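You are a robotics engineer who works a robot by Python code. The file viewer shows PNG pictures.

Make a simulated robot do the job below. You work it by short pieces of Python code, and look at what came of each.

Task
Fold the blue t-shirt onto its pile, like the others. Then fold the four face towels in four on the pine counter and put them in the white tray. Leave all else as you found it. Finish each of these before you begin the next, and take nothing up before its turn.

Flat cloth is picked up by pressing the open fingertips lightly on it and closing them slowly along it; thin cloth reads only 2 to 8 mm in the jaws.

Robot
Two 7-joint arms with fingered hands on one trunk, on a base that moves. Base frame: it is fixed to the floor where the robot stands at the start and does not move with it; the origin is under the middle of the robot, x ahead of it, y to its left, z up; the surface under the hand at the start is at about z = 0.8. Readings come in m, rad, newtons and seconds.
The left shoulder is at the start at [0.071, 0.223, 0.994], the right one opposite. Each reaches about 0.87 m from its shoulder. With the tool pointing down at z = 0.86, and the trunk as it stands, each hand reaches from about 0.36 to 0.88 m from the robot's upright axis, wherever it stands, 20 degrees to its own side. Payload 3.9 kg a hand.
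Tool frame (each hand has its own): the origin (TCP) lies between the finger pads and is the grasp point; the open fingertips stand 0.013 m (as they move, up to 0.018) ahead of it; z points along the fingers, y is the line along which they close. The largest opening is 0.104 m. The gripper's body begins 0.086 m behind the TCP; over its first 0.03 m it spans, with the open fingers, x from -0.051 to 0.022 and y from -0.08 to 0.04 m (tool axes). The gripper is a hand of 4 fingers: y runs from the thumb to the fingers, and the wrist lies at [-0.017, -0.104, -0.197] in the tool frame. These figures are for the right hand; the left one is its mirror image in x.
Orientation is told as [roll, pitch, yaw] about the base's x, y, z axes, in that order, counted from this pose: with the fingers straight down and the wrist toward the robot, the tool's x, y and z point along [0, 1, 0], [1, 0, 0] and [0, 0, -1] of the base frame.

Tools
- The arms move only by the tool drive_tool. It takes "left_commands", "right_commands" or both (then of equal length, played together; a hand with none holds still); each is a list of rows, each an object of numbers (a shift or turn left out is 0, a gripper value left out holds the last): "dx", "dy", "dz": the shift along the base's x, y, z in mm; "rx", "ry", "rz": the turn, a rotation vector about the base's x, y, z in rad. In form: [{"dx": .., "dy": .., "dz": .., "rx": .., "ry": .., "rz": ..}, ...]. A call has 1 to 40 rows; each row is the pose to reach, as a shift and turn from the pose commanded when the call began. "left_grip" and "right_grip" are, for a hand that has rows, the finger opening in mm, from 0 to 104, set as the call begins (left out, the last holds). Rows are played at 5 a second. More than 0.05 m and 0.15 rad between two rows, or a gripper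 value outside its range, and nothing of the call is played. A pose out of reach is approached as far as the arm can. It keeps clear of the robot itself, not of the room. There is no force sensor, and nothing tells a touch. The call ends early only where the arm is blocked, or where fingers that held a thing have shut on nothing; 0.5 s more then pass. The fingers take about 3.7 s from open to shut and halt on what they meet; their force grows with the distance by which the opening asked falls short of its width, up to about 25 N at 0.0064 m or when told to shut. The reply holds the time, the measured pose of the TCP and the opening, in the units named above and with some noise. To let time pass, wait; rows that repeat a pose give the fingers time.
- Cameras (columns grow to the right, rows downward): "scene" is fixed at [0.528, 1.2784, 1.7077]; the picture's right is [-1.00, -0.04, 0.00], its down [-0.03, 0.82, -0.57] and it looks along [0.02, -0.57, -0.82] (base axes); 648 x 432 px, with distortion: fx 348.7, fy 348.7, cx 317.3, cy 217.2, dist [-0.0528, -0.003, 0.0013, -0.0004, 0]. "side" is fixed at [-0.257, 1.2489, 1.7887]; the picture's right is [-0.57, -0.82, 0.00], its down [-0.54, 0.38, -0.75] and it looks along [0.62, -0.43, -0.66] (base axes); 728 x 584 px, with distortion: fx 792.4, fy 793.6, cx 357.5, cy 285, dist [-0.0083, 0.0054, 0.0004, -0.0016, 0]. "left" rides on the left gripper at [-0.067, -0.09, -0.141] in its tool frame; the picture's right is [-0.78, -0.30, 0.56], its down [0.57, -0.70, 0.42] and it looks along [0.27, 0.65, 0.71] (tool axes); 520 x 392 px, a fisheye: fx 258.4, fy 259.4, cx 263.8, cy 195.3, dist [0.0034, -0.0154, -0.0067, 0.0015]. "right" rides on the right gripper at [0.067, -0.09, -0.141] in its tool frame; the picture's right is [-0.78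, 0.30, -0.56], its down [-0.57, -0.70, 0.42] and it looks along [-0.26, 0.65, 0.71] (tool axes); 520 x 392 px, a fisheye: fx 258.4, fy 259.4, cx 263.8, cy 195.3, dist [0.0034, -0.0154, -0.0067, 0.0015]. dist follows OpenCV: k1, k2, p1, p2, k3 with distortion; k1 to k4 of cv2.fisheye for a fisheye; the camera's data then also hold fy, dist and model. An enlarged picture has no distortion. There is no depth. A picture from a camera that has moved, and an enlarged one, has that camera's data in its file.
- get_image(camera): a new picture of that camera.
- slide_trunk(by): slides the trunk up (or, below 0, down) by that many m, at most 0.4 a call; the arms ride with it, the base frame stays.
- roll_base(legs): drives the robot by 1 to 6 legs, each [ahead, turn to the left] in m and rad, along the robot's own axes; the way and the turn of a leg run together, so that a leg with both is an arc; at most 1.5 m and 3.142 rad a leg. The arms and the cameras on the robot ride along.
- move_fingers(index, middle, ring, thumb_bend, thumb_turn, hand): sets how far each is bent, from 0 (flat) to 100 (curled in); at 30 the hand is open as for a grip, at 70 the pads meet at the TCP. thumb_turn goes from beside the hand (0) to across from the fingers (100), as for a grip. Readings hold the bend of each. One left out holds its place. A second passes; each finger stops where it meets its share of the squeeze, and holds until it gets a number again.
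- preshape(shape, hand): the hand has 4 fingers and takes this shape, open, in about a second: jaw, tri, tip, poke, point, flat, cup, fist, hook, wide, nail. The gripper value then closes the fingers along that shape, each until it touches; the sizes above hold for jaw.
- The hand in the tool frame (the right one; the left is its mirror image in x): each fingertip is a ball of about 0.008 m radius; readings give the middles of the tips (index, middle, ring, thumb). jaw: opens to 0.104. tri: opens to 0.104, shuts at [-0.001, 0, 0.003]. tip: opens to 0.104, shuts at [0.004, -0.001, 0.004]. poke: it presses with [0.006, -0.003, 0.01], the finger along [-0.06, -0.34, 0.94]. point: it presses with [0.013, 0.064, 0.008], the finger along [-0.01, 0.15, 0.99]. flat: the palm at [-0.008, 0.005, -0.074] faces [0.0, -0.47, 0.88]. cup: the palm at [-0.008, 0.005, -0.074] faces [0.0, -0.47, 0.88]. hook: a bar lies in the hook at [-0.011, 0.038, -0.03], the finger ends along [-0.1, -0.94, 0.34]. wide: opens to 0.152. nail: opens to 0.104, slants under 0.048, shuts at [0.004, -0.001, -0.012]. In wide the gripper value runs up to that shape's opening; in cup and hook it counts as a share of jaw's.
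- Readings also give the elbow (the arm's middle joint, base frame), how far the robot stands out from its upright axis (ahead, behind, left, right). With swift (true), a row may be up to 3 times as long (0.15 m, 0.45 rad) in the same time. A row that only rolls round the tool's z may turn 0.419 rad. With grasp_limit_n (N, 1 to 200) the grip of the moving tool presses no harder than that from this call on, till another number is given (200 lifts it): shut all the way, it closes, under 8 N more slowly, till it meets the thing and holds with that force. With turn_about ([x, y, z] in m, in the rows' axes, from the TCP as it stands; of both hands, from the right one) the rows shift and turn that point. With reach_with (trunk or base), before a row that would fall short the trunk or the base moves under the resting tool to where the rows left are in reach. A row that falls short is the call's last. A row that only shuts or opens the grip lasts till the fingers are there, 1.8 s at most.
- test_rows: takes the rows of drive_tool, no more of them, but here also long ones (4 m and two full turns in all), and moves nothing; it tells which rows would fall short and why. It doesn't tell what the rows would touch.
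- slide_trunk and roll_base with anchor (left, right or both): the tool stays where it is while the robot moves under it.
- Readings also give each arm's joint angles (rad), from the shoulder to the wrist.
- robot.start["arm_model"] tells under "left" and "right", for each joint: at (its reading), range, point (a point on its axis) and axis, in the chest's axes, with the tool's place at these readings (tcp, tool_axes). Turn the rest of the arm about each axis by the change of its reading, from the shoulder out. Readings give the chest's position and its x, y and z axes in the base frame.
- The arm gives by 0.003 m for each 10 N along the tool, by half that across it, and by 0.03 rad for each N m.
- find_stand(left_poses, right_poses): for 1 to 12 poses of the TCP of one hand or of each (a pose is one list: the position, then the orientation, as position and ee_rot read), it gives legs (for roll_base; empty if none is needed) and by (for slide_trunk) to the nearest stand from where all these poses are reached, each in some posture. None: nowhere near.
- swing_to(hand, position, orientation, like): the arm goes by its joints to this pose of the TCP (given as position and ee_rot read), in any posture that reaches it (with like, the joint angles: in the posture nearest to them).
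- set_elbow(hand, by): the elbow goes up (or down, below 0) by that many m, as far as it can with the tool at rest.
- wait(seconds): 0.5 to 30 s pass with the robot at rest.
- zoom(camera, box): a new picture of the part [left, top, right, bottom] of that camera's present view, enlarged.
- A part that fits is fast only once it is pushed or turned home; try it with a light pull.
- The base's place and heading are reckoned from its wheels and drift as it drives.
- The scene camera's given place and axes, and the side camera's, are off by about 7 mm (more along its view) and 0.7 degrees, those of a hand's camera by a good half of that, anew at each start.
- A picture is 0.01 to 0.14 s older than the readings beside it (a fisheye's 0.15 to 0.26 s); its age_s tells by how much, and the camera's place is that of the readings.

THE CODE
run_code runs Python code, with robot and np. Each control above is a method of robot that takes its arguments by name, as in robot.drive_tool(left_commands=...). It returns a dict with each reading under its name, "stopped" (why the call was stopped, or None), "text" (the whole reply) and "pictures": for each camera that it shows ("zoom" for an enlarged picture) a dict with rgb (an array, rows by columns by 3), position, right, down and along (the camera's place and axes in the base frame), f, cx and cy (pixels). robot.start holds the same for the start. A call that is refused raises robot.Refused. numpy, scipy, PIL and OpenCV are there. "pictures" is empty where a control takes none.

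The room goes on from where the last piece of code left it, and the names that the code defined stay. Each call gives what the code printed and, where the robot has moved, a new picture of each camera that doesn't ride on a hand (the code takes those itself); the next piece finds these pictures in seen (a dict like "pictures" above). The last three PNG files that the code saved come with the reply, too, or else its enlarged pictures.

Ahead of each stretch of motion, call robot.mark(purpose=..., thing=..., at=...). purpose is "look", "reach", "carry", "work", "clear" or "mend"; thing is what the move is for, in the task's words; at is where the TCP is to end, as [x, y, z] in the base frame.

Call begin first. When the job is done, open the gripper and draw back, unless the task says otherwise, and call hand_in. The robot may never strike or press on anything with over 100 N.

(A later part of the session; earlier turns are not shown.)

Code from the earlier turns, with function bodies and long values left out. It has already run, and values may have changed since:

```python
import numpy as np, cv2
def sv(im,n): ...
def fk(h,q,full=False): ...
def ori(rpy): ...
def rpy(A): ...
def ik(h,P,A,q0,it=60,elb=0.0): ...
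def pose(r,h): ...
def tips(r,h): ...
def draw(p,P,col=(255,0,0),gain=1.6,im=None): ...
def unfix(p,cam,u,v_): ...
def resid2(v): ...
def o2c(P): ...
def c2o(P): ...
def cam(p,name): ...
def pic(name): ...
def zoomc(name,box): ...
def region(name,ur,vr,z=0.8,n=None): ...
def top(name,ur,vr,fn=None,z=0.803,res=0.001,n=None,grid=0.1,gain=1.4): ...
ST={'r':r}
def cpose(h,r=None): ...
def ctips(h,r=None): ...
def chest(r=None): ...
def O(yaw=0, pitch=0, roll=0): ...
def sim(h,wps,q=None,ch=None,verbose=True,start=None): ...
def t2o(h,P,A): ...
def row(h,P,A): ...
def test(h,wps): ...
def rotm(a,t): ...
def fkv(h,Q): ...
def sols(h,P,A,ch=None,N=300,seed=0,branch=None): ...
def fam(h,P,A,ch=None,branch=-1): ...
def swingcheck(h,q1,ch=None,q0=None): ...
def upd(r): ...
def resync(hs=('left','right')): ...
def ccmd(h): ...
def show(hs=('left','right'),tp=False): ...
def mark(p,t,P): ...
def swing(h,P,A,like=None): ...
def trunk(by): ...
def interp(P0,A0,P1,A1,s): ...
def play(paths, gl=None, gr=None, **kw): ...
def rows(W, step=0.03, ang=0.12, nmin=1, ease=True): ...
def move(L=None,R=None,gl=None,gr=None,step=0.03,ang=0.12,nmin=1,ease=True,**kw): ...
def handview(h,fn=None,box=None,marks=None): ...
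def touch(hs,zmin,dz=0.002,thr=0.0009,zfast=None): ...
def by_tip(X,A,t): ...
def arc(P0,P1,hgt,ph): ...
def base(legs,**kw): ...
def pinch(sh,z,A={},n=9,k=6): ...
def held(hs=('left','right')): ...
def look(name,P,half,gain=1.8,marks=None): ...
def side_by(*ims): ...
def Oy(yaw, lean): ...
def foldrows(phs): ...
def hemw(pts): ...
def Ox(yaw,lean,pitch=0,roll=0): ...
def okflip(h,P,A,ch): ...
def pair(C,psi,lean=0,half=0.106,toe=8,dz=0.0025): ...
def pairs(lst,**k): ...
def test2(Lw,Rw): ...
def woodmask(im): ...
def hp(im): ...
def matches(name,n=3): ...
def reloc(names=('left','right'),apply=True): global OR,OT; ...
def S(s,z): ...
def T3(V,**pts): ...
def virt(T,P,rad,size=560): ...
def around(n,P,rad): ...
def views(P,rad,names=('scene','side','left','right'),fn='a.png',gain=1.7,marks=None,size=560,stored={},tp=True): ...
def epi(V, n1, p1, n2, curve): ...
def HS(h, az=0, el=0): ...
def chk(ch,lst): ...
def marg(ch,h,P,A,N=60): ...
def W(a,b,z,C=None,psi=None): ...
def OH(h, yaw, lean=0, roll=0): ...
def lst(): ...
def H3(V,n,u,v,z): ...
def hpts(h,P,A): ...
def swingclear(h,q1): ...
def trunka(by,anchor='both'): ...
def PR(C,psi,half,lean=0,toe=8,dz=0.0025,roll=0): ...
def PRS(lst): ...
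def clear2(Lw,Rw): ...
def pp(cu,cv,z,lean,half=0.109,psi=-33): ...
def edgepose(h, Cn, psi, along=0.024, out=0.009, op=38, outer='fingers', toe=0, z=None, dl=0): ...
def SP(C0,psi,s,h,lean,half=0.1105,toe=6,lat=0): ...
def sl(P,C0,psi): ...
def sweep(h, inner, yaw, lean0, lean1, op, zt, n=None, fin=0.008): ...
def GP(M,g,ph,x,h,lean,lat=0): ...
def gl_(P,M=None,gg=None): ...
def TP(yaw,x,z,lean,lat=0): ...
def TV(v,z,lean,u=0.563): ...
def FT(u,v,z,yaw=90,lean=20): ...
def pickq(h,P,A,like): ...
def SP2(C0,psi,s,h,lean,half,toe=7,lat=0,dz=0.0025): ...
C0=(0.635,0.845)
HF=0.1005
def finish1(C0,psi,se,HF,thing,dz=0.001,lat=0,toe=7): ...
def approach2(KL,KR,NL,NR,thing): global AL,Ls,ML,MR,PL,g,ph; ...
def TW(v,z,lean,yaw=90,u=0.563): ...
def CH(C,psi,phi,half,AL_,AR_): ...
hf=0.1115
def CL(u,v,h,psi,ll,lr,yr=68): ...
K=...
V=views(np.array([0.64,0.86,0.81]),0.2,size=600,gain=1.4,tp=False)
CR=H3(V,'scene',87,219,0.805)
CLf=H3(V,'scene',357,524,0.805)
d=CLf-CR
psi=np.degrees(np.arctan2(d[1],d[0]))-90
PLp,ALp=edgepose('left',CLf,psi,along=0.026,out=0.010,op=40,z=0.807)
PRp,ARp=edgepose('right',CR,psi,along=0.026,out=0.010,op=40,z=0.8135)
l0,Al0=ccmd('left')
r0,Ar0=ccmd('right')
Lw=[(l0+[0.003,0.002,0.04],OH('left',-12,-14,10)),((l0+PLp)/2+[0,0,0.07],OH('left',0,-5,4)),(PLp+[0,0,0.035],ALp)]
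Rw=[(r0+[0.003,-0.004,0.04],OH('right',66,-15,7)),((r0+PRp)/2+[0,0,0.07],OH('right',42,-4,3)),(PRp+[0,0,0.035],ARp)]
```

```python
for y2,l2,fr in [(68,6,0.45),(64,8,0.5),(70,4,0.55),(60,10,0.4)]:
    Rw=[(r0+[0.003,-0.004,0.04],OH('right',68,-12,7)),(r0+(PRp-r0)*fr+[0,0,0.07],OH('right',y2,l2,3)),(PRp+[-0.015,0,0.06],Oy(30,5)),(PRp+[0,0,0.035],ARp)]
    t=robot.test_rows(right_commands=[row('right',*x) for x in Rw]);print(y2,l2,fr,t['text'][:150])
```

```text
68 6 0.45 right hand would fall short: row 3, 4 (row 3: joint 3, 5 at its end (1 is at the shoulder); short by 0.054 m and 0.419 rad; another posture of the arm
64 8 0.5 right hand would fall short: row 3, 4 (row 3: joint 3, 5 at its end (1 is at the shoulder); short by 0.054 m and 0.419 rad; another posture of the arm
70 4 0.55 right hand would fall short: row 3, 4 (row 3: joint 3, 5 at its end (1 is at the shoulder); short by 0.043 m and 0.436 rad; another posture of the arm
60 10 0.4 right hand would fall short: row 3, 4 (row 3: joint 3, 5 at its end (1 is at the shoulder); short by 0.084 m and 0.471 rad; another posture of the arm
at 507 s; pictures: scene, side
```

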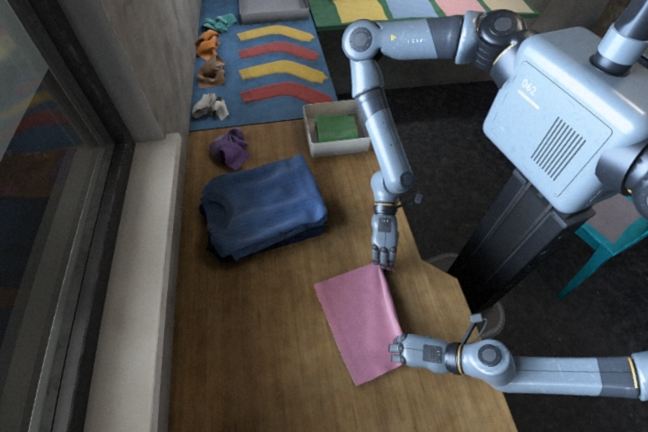

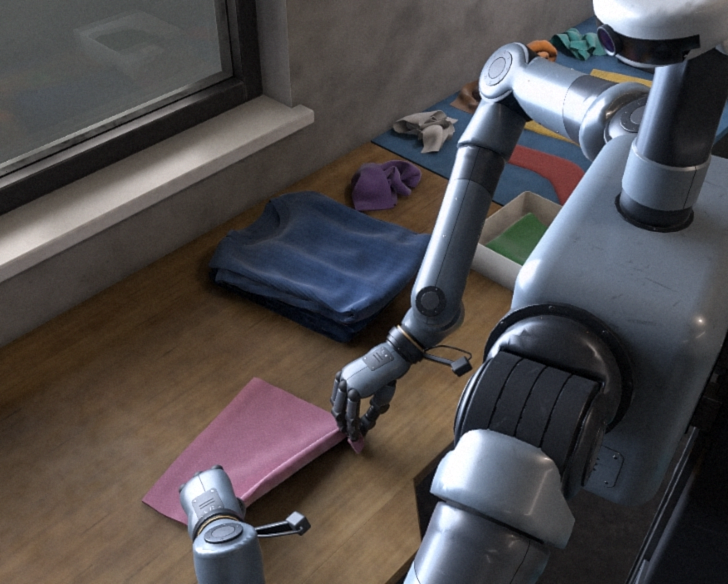

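```python
mark('clear','pink face towel',r0+[0.03,-0.02,0.11])
zs=[0,0,0.001,0.003,0.008,0.018]
play({'left':[(l0+[0,0.0,z],Al0) for z in zs],'right':[(r0+[0,-0.001*i,z],Ar0) for i,z in enumerate(zs)]},gl=40,gr=40)
print(ST['r']['left_finger_gap'],ST['r']['right_finger_gap'])
if min(ST['r']['left_finger_gap'],ST['r']['right_finger_gap'])>0.025:
    Lw=[(l0+[0.005,0.003,0.05],OH('left',-12,-14,10)),((l0+PLp)/2+[0,0,0.075],OH('left',0,-5,4)),(PLp+[0,0,0.035],ALp)]
    Rw=[(r0+[0.003,-0.01,0.05],OH('right',68,-15,7)),(r0+[0.02,-0.015,0.09],OH('right',66,-10,5)),(r0+[0.04,-0.02,0.115],OH('right',64,-6,4))]
    mark('reach','pink face towel',PLp)
    if test2(Lw,Rw):move(Lw,Rw,step=0.03,ang=0.12)
show()
qw=pickq('right',PRp+[0,0,0.06],ARp,np.array([1.2,0.7,-1.8,1.7,0.5,-0.95,1.8]))
V=views(np.array([0.64,0.86,0.81]),0.2,names=('scene','side'),size=700,gain=1.4,tp=False)
```

```text
0.0395 0.0397
every row is in reach
left t 512.8 [0.6679 0.9781 0.8409] err mm [ 1.5 -0.9 -1.1] rot [-0.004  0.003  0.004] gap 0.0395 [55.0, 55.0, 55.0, 55.0, 100.0] q [1.056, 1.054, -1.792, 1.745, 0.38, -0.714, 1.689]
right t 512.8 [0.5667 0.7004 0.9437] err mm [ 0.4  0.1 -0.3] rot [0.002 0.001 0.002] gap 0.0397 [55.0, 54.0, 55.0, 55.0, 100.0] q [2.026, 0.761, -2.431, 2.29, 2.855, 0.494, -0.721]
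[ 1.22  0.69 -1.79  1.71  0.54 -1.    1.78] [0.57 0.42 1.24] [0.096 0.171 0.851]
   tcp [0.57 0.7  0.94] z [-0.   0.1 -1. ] wrist [0.54 0.57 1.13] elb [0.55 0.45 1.45]
   tcp [0.54 0.74 0.94] z [-0.2  0.2 -1. ] wrist [0.56 0.6  1.11] elb [0.56 0.45 1.43]
   tcp [0.52 0.75 0.93] z [-0.4  0.1 -0.9] wrist [0.58 0.63 1.1 ] elb [0.57 0.45 1.4 ]
   tcp [0.51 0.76 0.91] z [-0.5  0.  -0.9] wrist [0.59 0.65 1.09] elb [0.58 0.44 1.37]
   tcp [0.53 0.76 0.9 ] z [-0.5 -0.1 -0.9] wrist [0.61 0.68 1.09] elb [0.58 0.44 1.35]
   tcp [0.55 0.76 0.88] z [-0.5 -0.1 -0.9] wrist [0.61 0.7  1.08] elb [0.58 0.44 1.32]
   tcp [0.6  0.77 0.87] z [-0.4 -0.1 -0.9] wrist [0.62 0.71 1.08] elb [0.58 0.43 1.29]
   tcp [0.66 0.77 0.86] z [-0.3 -0.1 -1. ] wrist [0.63 0.72 1.08] elb [0.57 0.42 1.26]
   tcp [0.72 0.76 0.87] z [-0.1 -0.  -1. ] wrist [0.63 0.72 1.08] elb [0.57 0.42 1.24]
at 513 s; pictures: scene, side, a.png
```

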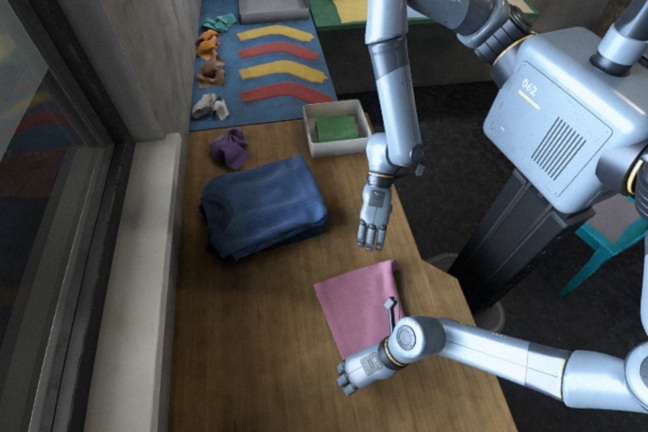

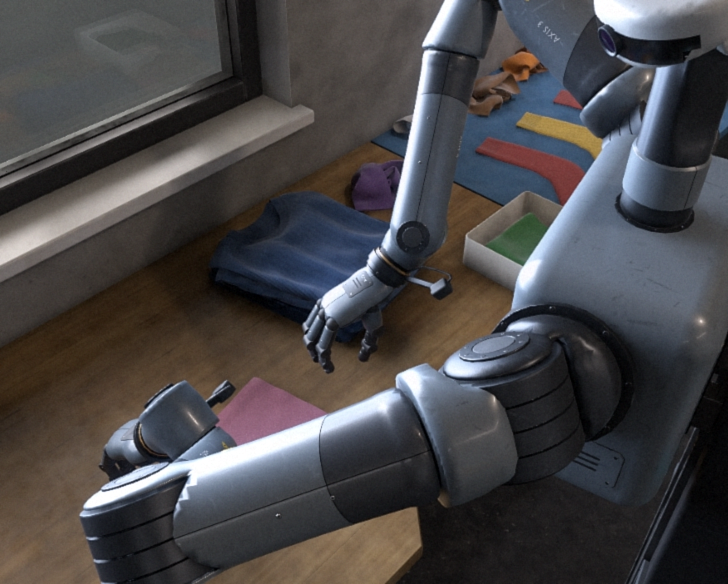

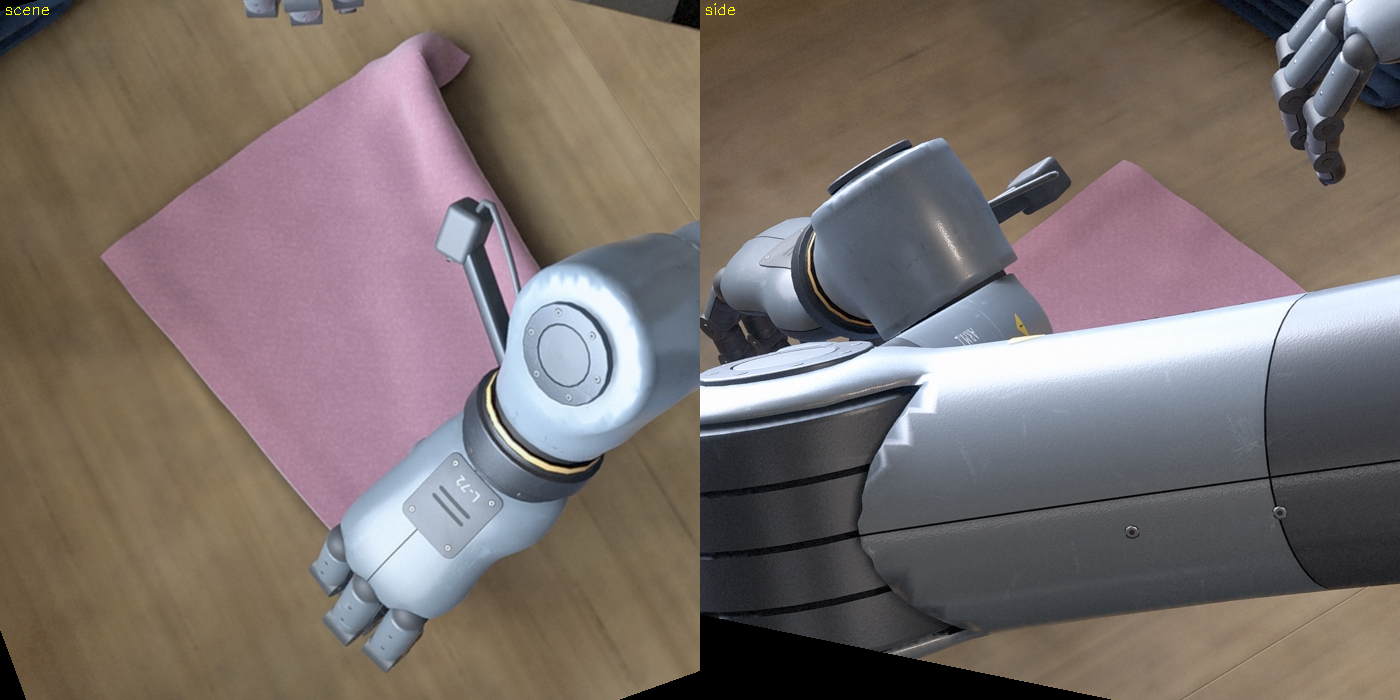

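```python
mark('reach','pink face towel',PRp)
swing('right',PRp+[0,0,0.06],ARp,qw)
show()
zl,iml=handview('left',marks=[CLf,CLf+(CR-CLf)*0.2]);zr,imr=handview('right',marks=[CR,CR+(CLf-CR)*0.2]);sv(np.hstack([iml,imr]),'a.png');print(iml.shape)
```

```text
left t 516.1 [0.6683 0.9773 0.8411] err mm [ 1.8 -1.7 -0.9] rot [-0.004  0.003  0.004] gap 0.0395 [55.0, 55.0, 55.0, 55.0, 100.0] q [1.054, 1.052, -1.792, 1.745, 0.379, -0.714, 1.691]
right t 516.1 [0.717 0.76  0.874] err mm [0.3 0.4 0.5] rot [ 0.002 -0.002  0.003] gap 0.0397 [55.0, 54.0, 55.0, 55.0, 100.0] q [1.169, 0.696, -1.738, 1.712, 0.513, -1.016, 1.744]
(520, 520, 3)
at 516 s; pictures: scene, side, a.png
```

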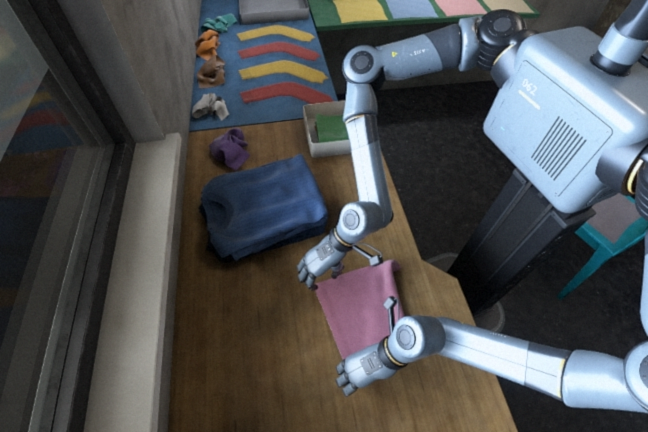

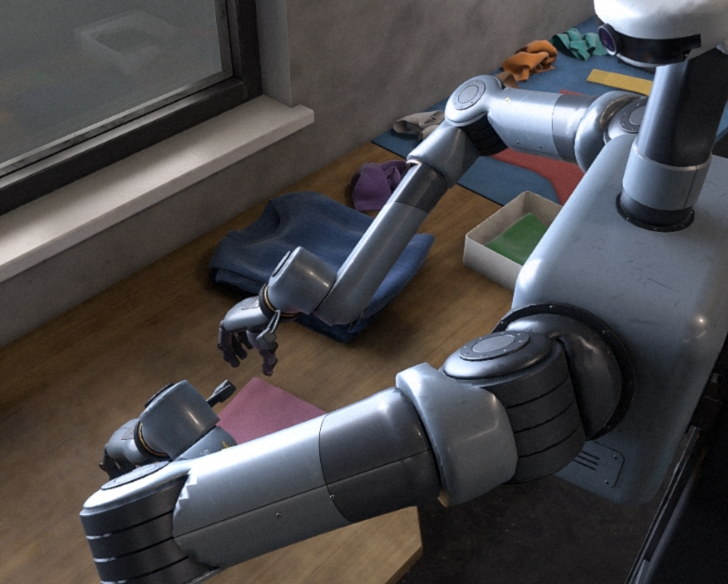

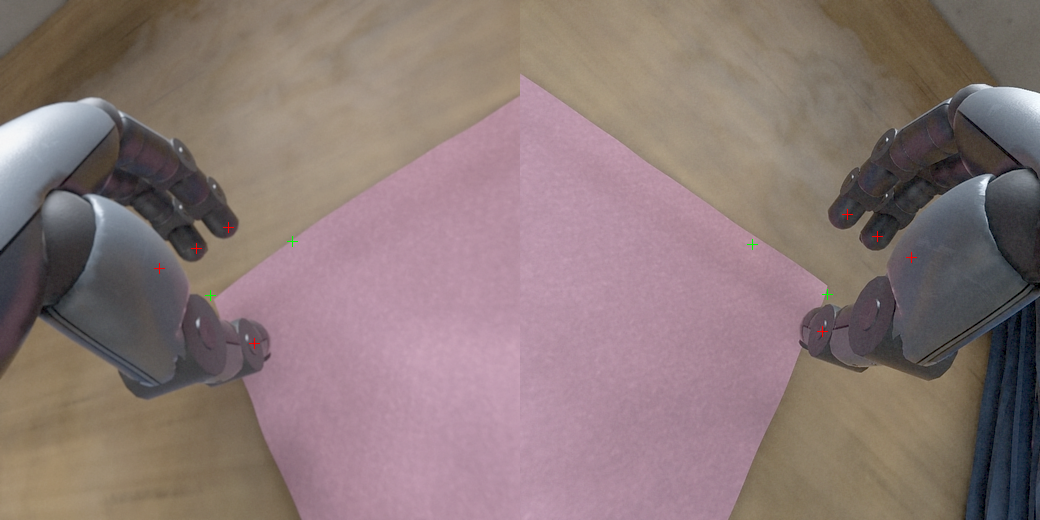

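```python
fp=np.array([np.cos(np.radians(psi)),np.sin(np.radians(psi)),0]);PRp2=PRp+fp*0.003
move([(PLp+[0,0,0.015],ALp),(PLp,ALp)],[(PRp2+[0,0,0.018],ARp),(PRp2,ARp)],step=0.016)
show(tp=True)
zl,iml=handview('left');zr,imr=handview('right');sv(np.hstack([iml,imr]),'a.png')
```

```text
left t 517.6 [0.6691 0.9769 0.8101] err mm [ 2.7 -2.   3.1] rot [-0.003 -0.004  0.003] gap 0.0393 [56.0, 56.0, 55.0, 55.0, 100.0] q [0.984, 0.983, -1.775, 1.637, 0.314, -0.679, 1.719]
    tips [[-0.0095, 0.0272, 0.0043], [0.0116, 0.0279, 0.004], [0.0324, 0.0282, -0.0004], [-0.0005, -0.0294, 0.0026]] z [0.8043 0.8044 0.8087 0.8092]
right t 517.6 [0.72   0.7603 0.8163] err mm [0.4 0.1 2.8] rot [ 0.003 -0.005  0.001] gap 0.0399 [55.0, 54.0, 55.0, 55.0, 100.0] q [1.084, 0.593, -1.775, 1.522, 0.428, -0.923, 1.777]
    tips [[0.0083, 0.0271, 0.0037], [-0.0107, 0.0277, 0.0034], [-0.0318, 0.0279, 0.0007], [0.0005, -0.0295, 0.0029]] z [0.8111 0.8114 0.814  0.815 ]
at 518 s; pictures: scene, side, a.png
```

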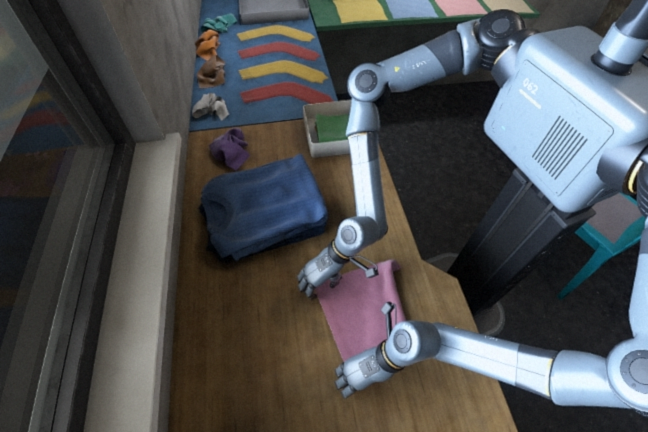

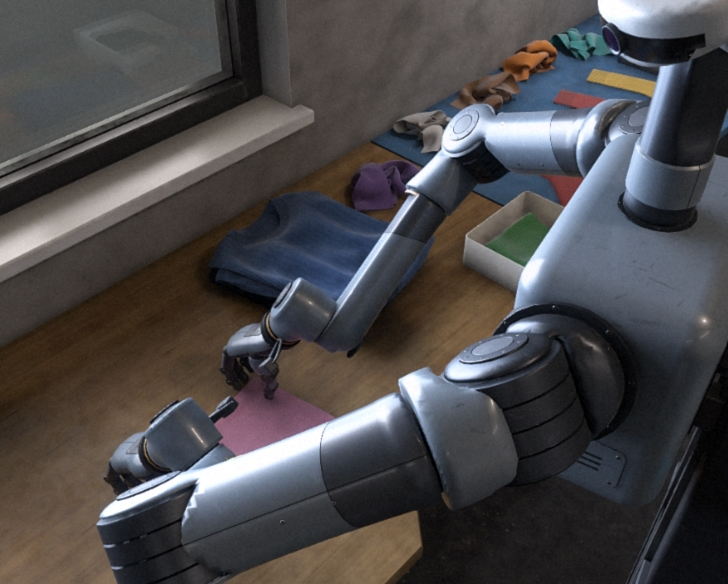

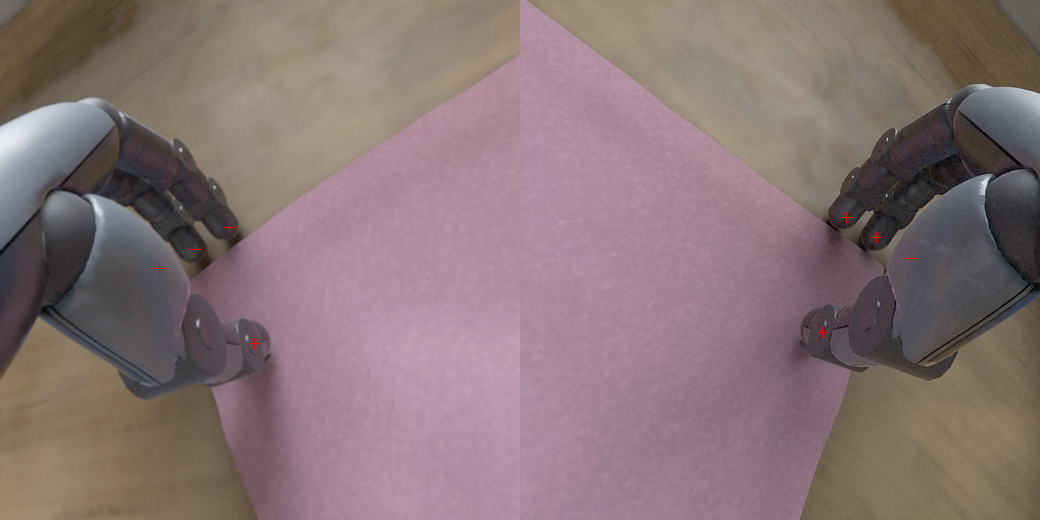

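```python
pinch({'left':-0.017,'right':-0.017},{'left':0.807,'right':0.8135},n=10,k=8)
show(tp=True)
zl,iml=handview('left');zr,imr=handview('right');sv(np.hstack([iml,imr]),'a.png')
print(np.linalg.norm(cpose('left')[0]-cpose('right')[0]),np.linalg.norm(ccmd('left')[0]-ccmd('right')[0]),HF,C0)
```

```text
left gap 0.0 thumb to index, middle mm [18.4 20.2] [68.0, 71.0, 72.0, 69.0, 100.0] (empty 12.7, 15.0)
right gap 0.0 thumb to index, middle mm [18.6 19. ] [68.0, 70.0, 72.0, 69.0, 100.0] (empty 12.7, 15.0)
left t 520.1 [0.653  0.973  0.8106] err mm [ 3.1 -2.2  3.6] rot [-0.004  0.001  0.004] gap 0.0 [68.0, 71.0, 72.0, 69.0, 100.0] q [0.963, 1.014, -1.77, 1.696, 0.281, -0.707, 1.735]
    tips [[-0.0072, 0.0049, 0.0052], [0.012, 0.0042, 0.0053], [0.0285, -0.0002, 0.0005], [0.0, -0.0119, 0.0031]] z [0.8051 0.805  0.81   0.8083]
right t 520.1 [0.7019 0.7578 0.816 ] err mm [-1.1  1.4  2.5] rot [0.004 0.001 0.002] gap 0.0 [68.0, 70.0, 72.0, 69.0, 100.0] q [1.066, 0.616, -1.773, 1.587, 0.4, -0.96, 1.801]
    tips [[0.0076, 0.0053, 0.005], [-0.0111, 0.0052, 0.0045], [-0.0285, 0.0004, 0.0006], [-0.0012, -0.011, 0.004]] z [0.8107 0.8111 0.8153 0.8127]
0.22073005036132004 0.22517723594569702 0.1005 (0.635, 0.845)
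at 520 s; pictures: scene, side, a.png
```

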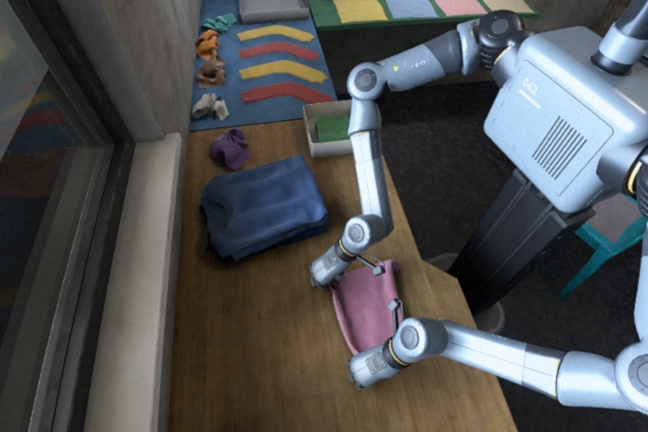

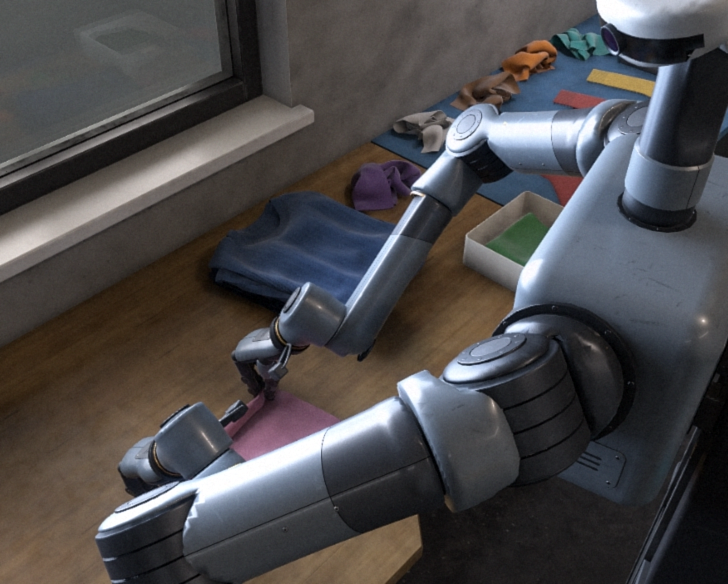

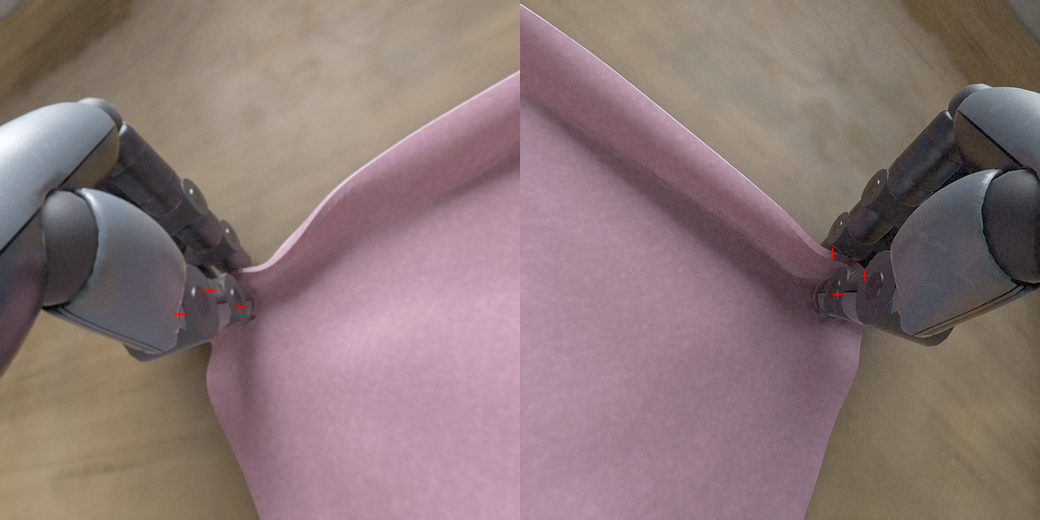

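```python
HF=0.1112;C0=(0.635,0.845)
Lw,Rw=PRS([((0.672,0.865,0.845),12.9,0.112,3,2,0.0025),((0.645,0.86,0.95),12.5,HF,2,6,0.002),((0.637,0.85,1.075),12,HF,0,7,0.001)])
mark('work','pink face towel',Rw[-1][0])
clear2(Lw,Rw)
if test2(Lw,Rw):move(Lw,Rw,step=0.028)
held()
V=views(np.array([0.64,0.85,0.93]),0.19,size=600,gain=1.4,tp=False)
```

```text
hand clearance [np.float64(0.096), np.float64(0.107), np.float64(0.111)]
every row is in reach
left gap 0.0 thumb to index, middle mm [19.  19.6] [68.0, 71.0, 72.0, 69.0, 100.0] (empty 12.7, 15.0)
right gap 0.0 thumb to index, middle mm [18.6 19. ] [68.0, 70.0, 72.0, 69.0, 100.0] (empty 12.7, 15.0)
at 529 s; pictures: scene, side, a.png
```

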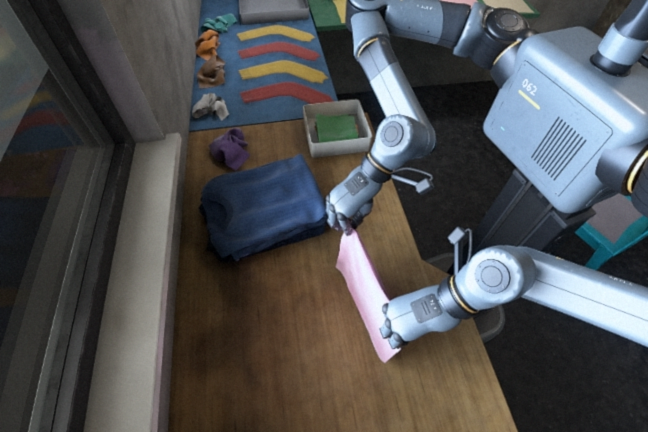

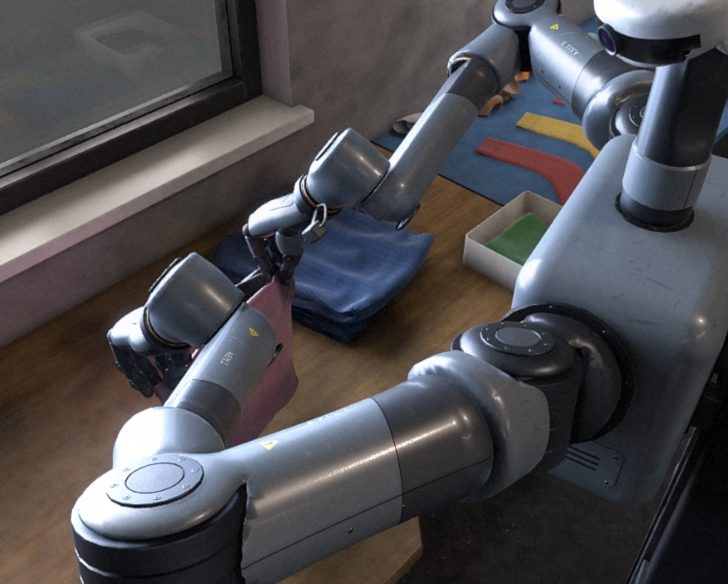

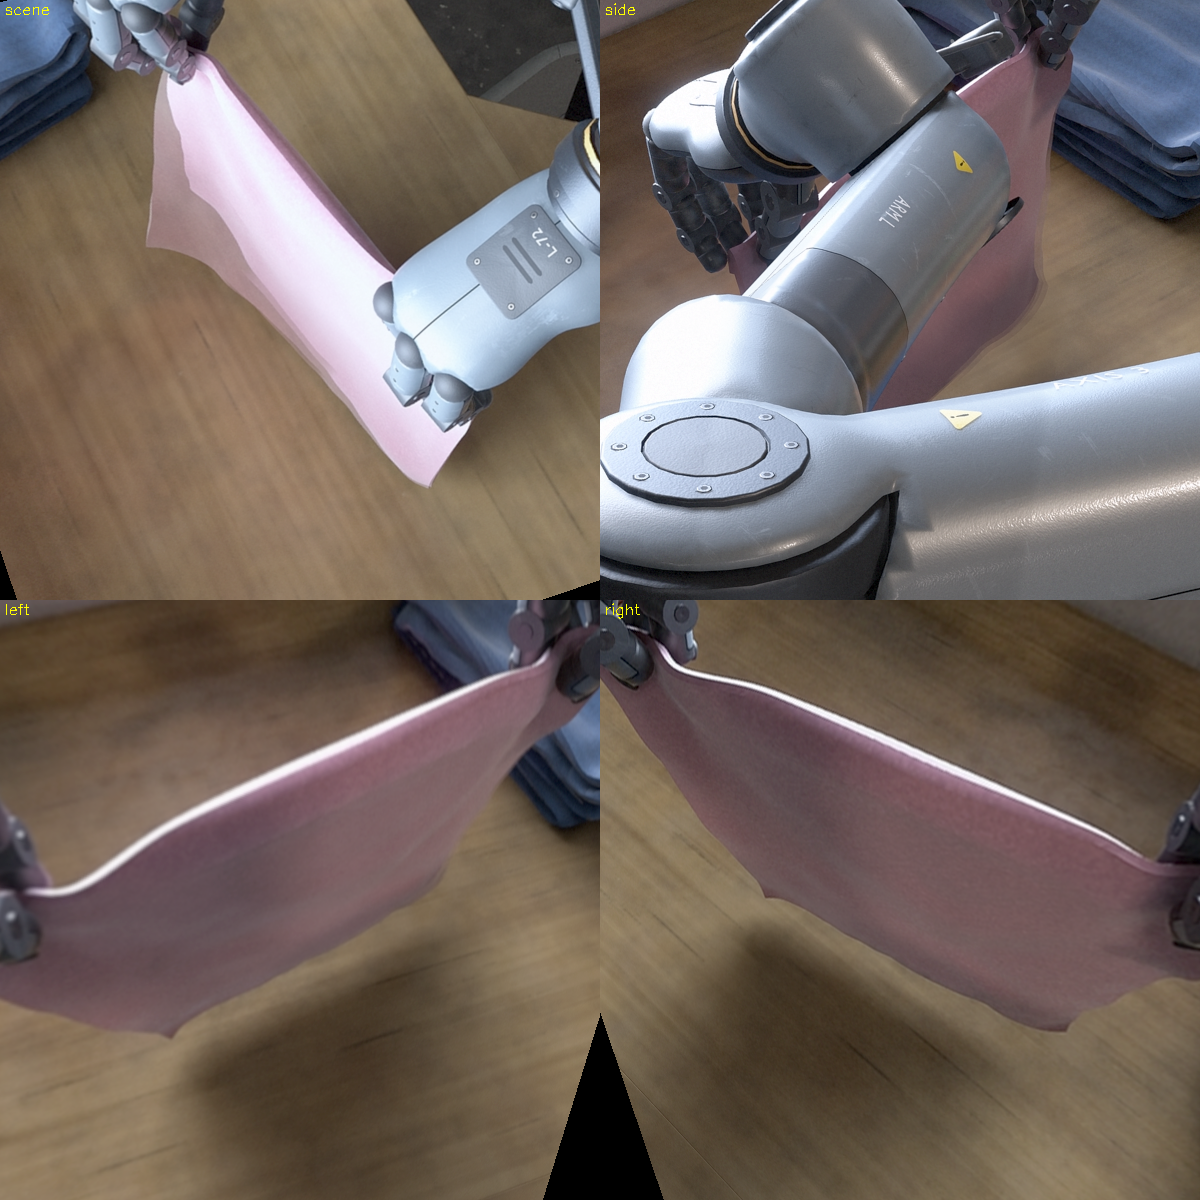

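```python
V=views(np.array([0.635,0.85,0.84]),0.16,names=('left','right','scene'),size=640,gain=1.6,tp=False)
```

```text
at 529 s; pictures: a.png
```

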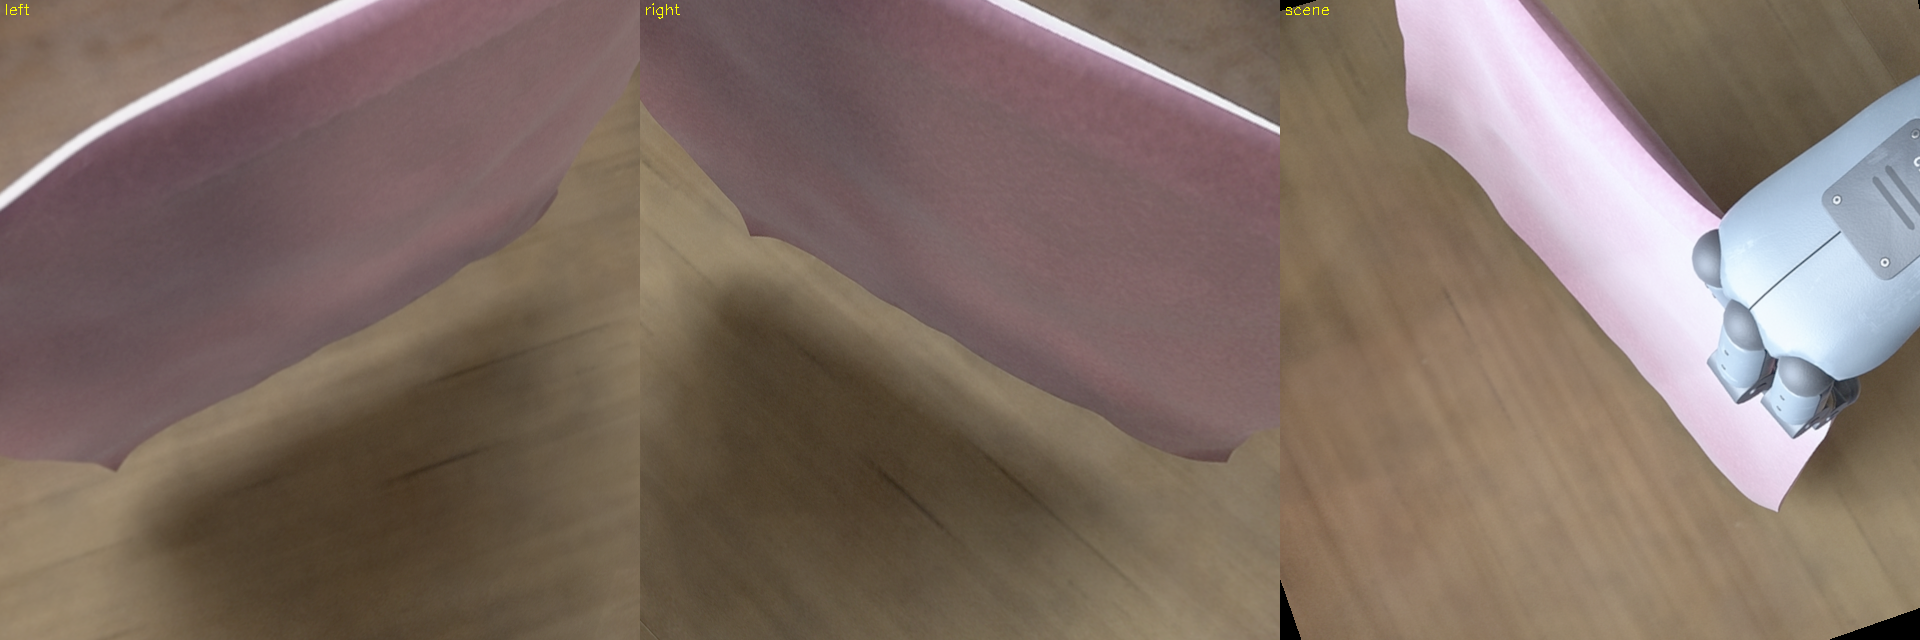

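```python
a_=T3(V,left=(116,470),right=(751,235),scene=(1779,512));b_=T3(V,left=(556,192),right=(1227,461),scene=(1409,131))
print(sl(a_,C0,12),sl(b_,C0,12),sl(cpose('left')[0],C0,12),sl(cpose('right')[0],C0,12))
```

```text
[0.6002 0.9724 0.8153] res mm [1.7 1.3 0.7]
[0.6701 0.7038 0.8228] res mm [2.9 2.4 1.4]
[-0.0075  0.1319  0.0143] [ 0.005  -0.1454  0.0218] [0.0044 0.1136 0.2723] [ 0.0034 -0.1068  0.2752]
at 529 s; pictures: none, as the robot has not moved
```

```python
Lw,Rw=PRS([SP2(C0,12,s,h,ln,HF,dz=0.001) for s,h,ln in [(0.003,0.256,0),(0.03,0.231,3),(0.099,0.168,6),(0.17,0.102,5),(0.134,0.103,-5),(0.093,0.082,-15),(0.066,0.058,-20)]])
mark('work','pink face towel',Rw[-1][0])
if test2(Lw,Rw):move(Lw,Rw,step=0.022,ang=0.1)
held()
V=views(np.array([0.69,0.855,0.82]),0.18,size=600,gain=1.5,tp=False)
```

```text
every row is in reach
left gap 0.0 thumb to index, middle mm [19.  19.6] [67.0, 70.0, 72.0, 69.0, 100.0] (empty 12.7, 15.0)
right gap 0.0 thumb to index, middle mm [19.  19.8] [68.0, 70.0, 72.0, 69.0, 100.0] (empty 12.7, 15.0)
at 533 s; pictures: scene, side, a.png
```

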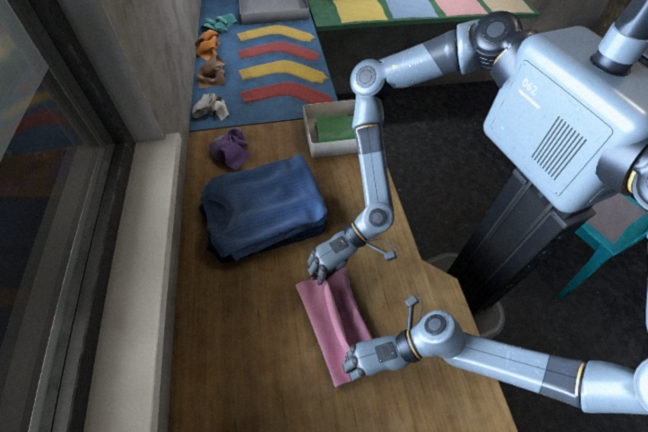

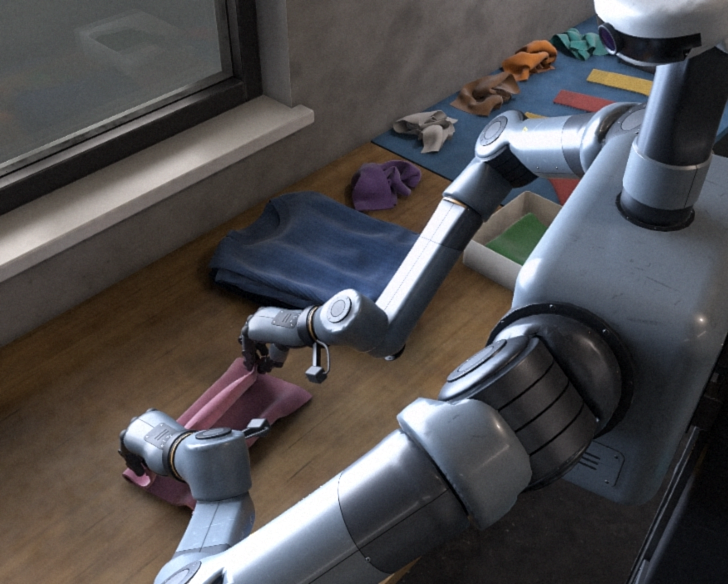

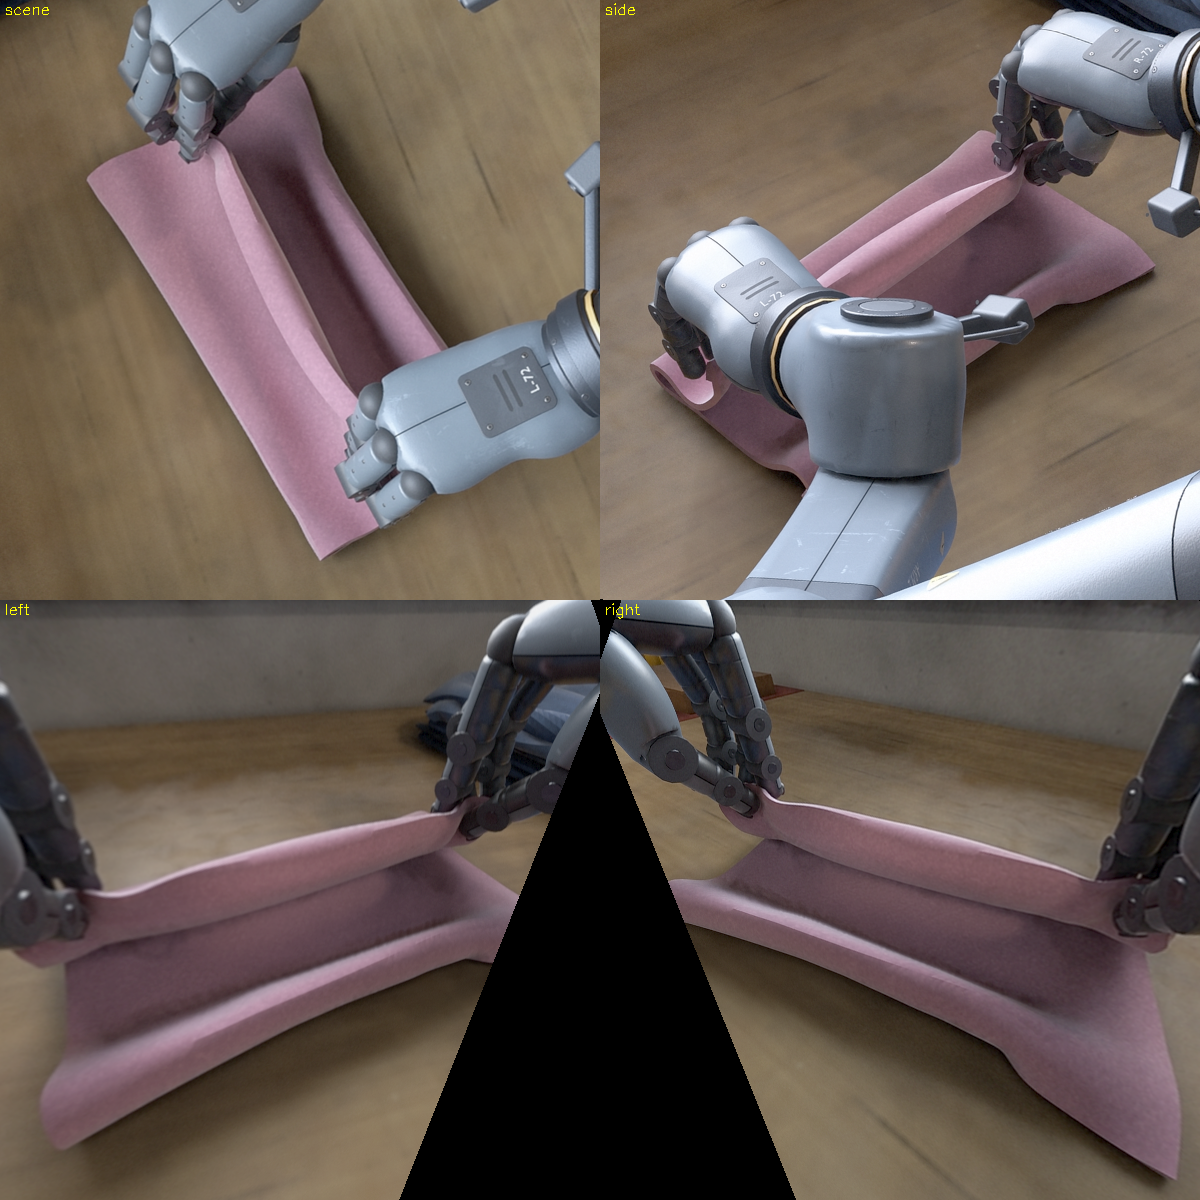

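```python
V=views(np.array([0.62,0.97,0.812]),0.055,names=('left','right','side'),size=640,gain=1.8,tp=False)
V2=views(np.array([0.66,0.76,0.812]),0.075,names=('left','right','side'),size=640,gain=1.8,tp=False,fn='b.png')
```

```text
at 533 s; pictures: a.png, b.png
```

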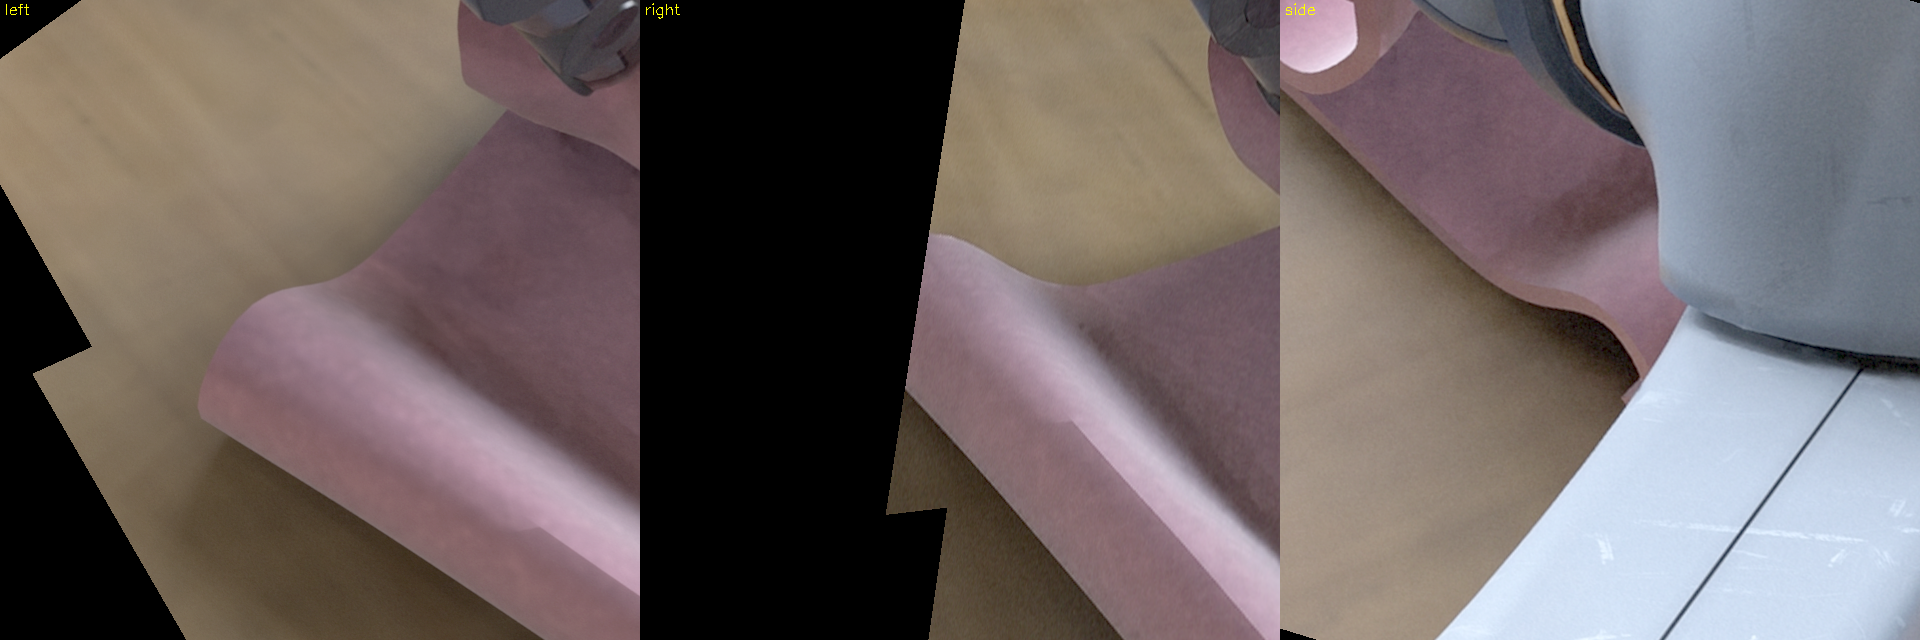

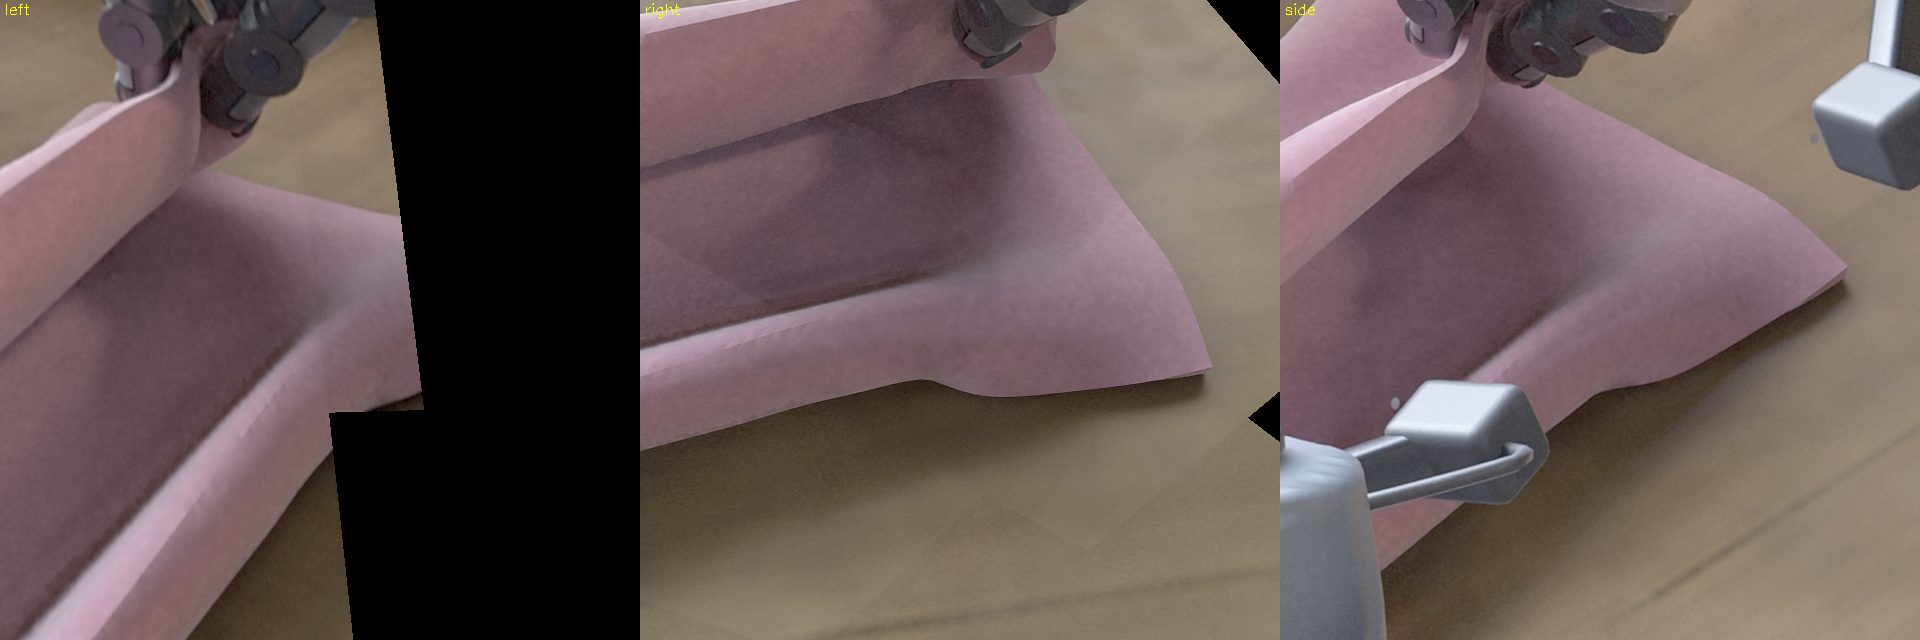

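```python
Lw,Rw=PRS([SP2(C0,12,s,h,ln,HF,dz=0.001) for s,h,ln in [(0.11,0.085,-12),(0.175,0.093,-2),(0.248,0.088,4)]])
mark('mend','pink face towel',Rw[-1][0])
if test2(Lw,Rw):move(Lw,Rw,step=0.026,ang=0.1)
held()
V=views(np.array([0.73,0.865,0.82]),0.2,names=('scene','side','right'),size=640,gain=1.5,tp=False)
```

```text
every row is in reach
left gap 0.0 thumb to index, middle mm [19.  19.6] [68.0, 71.0, 72.0, 69.0, 100.0] (empty 12.7, 15.0)
right gap 0.0 thumb to index, middle mm [19.7 20.1] [68.0, 70.0, 72.0, 69.0, 100.0] (empty 12.7, 15.0)
at 536 s; pictures: scene, side, a.png
```

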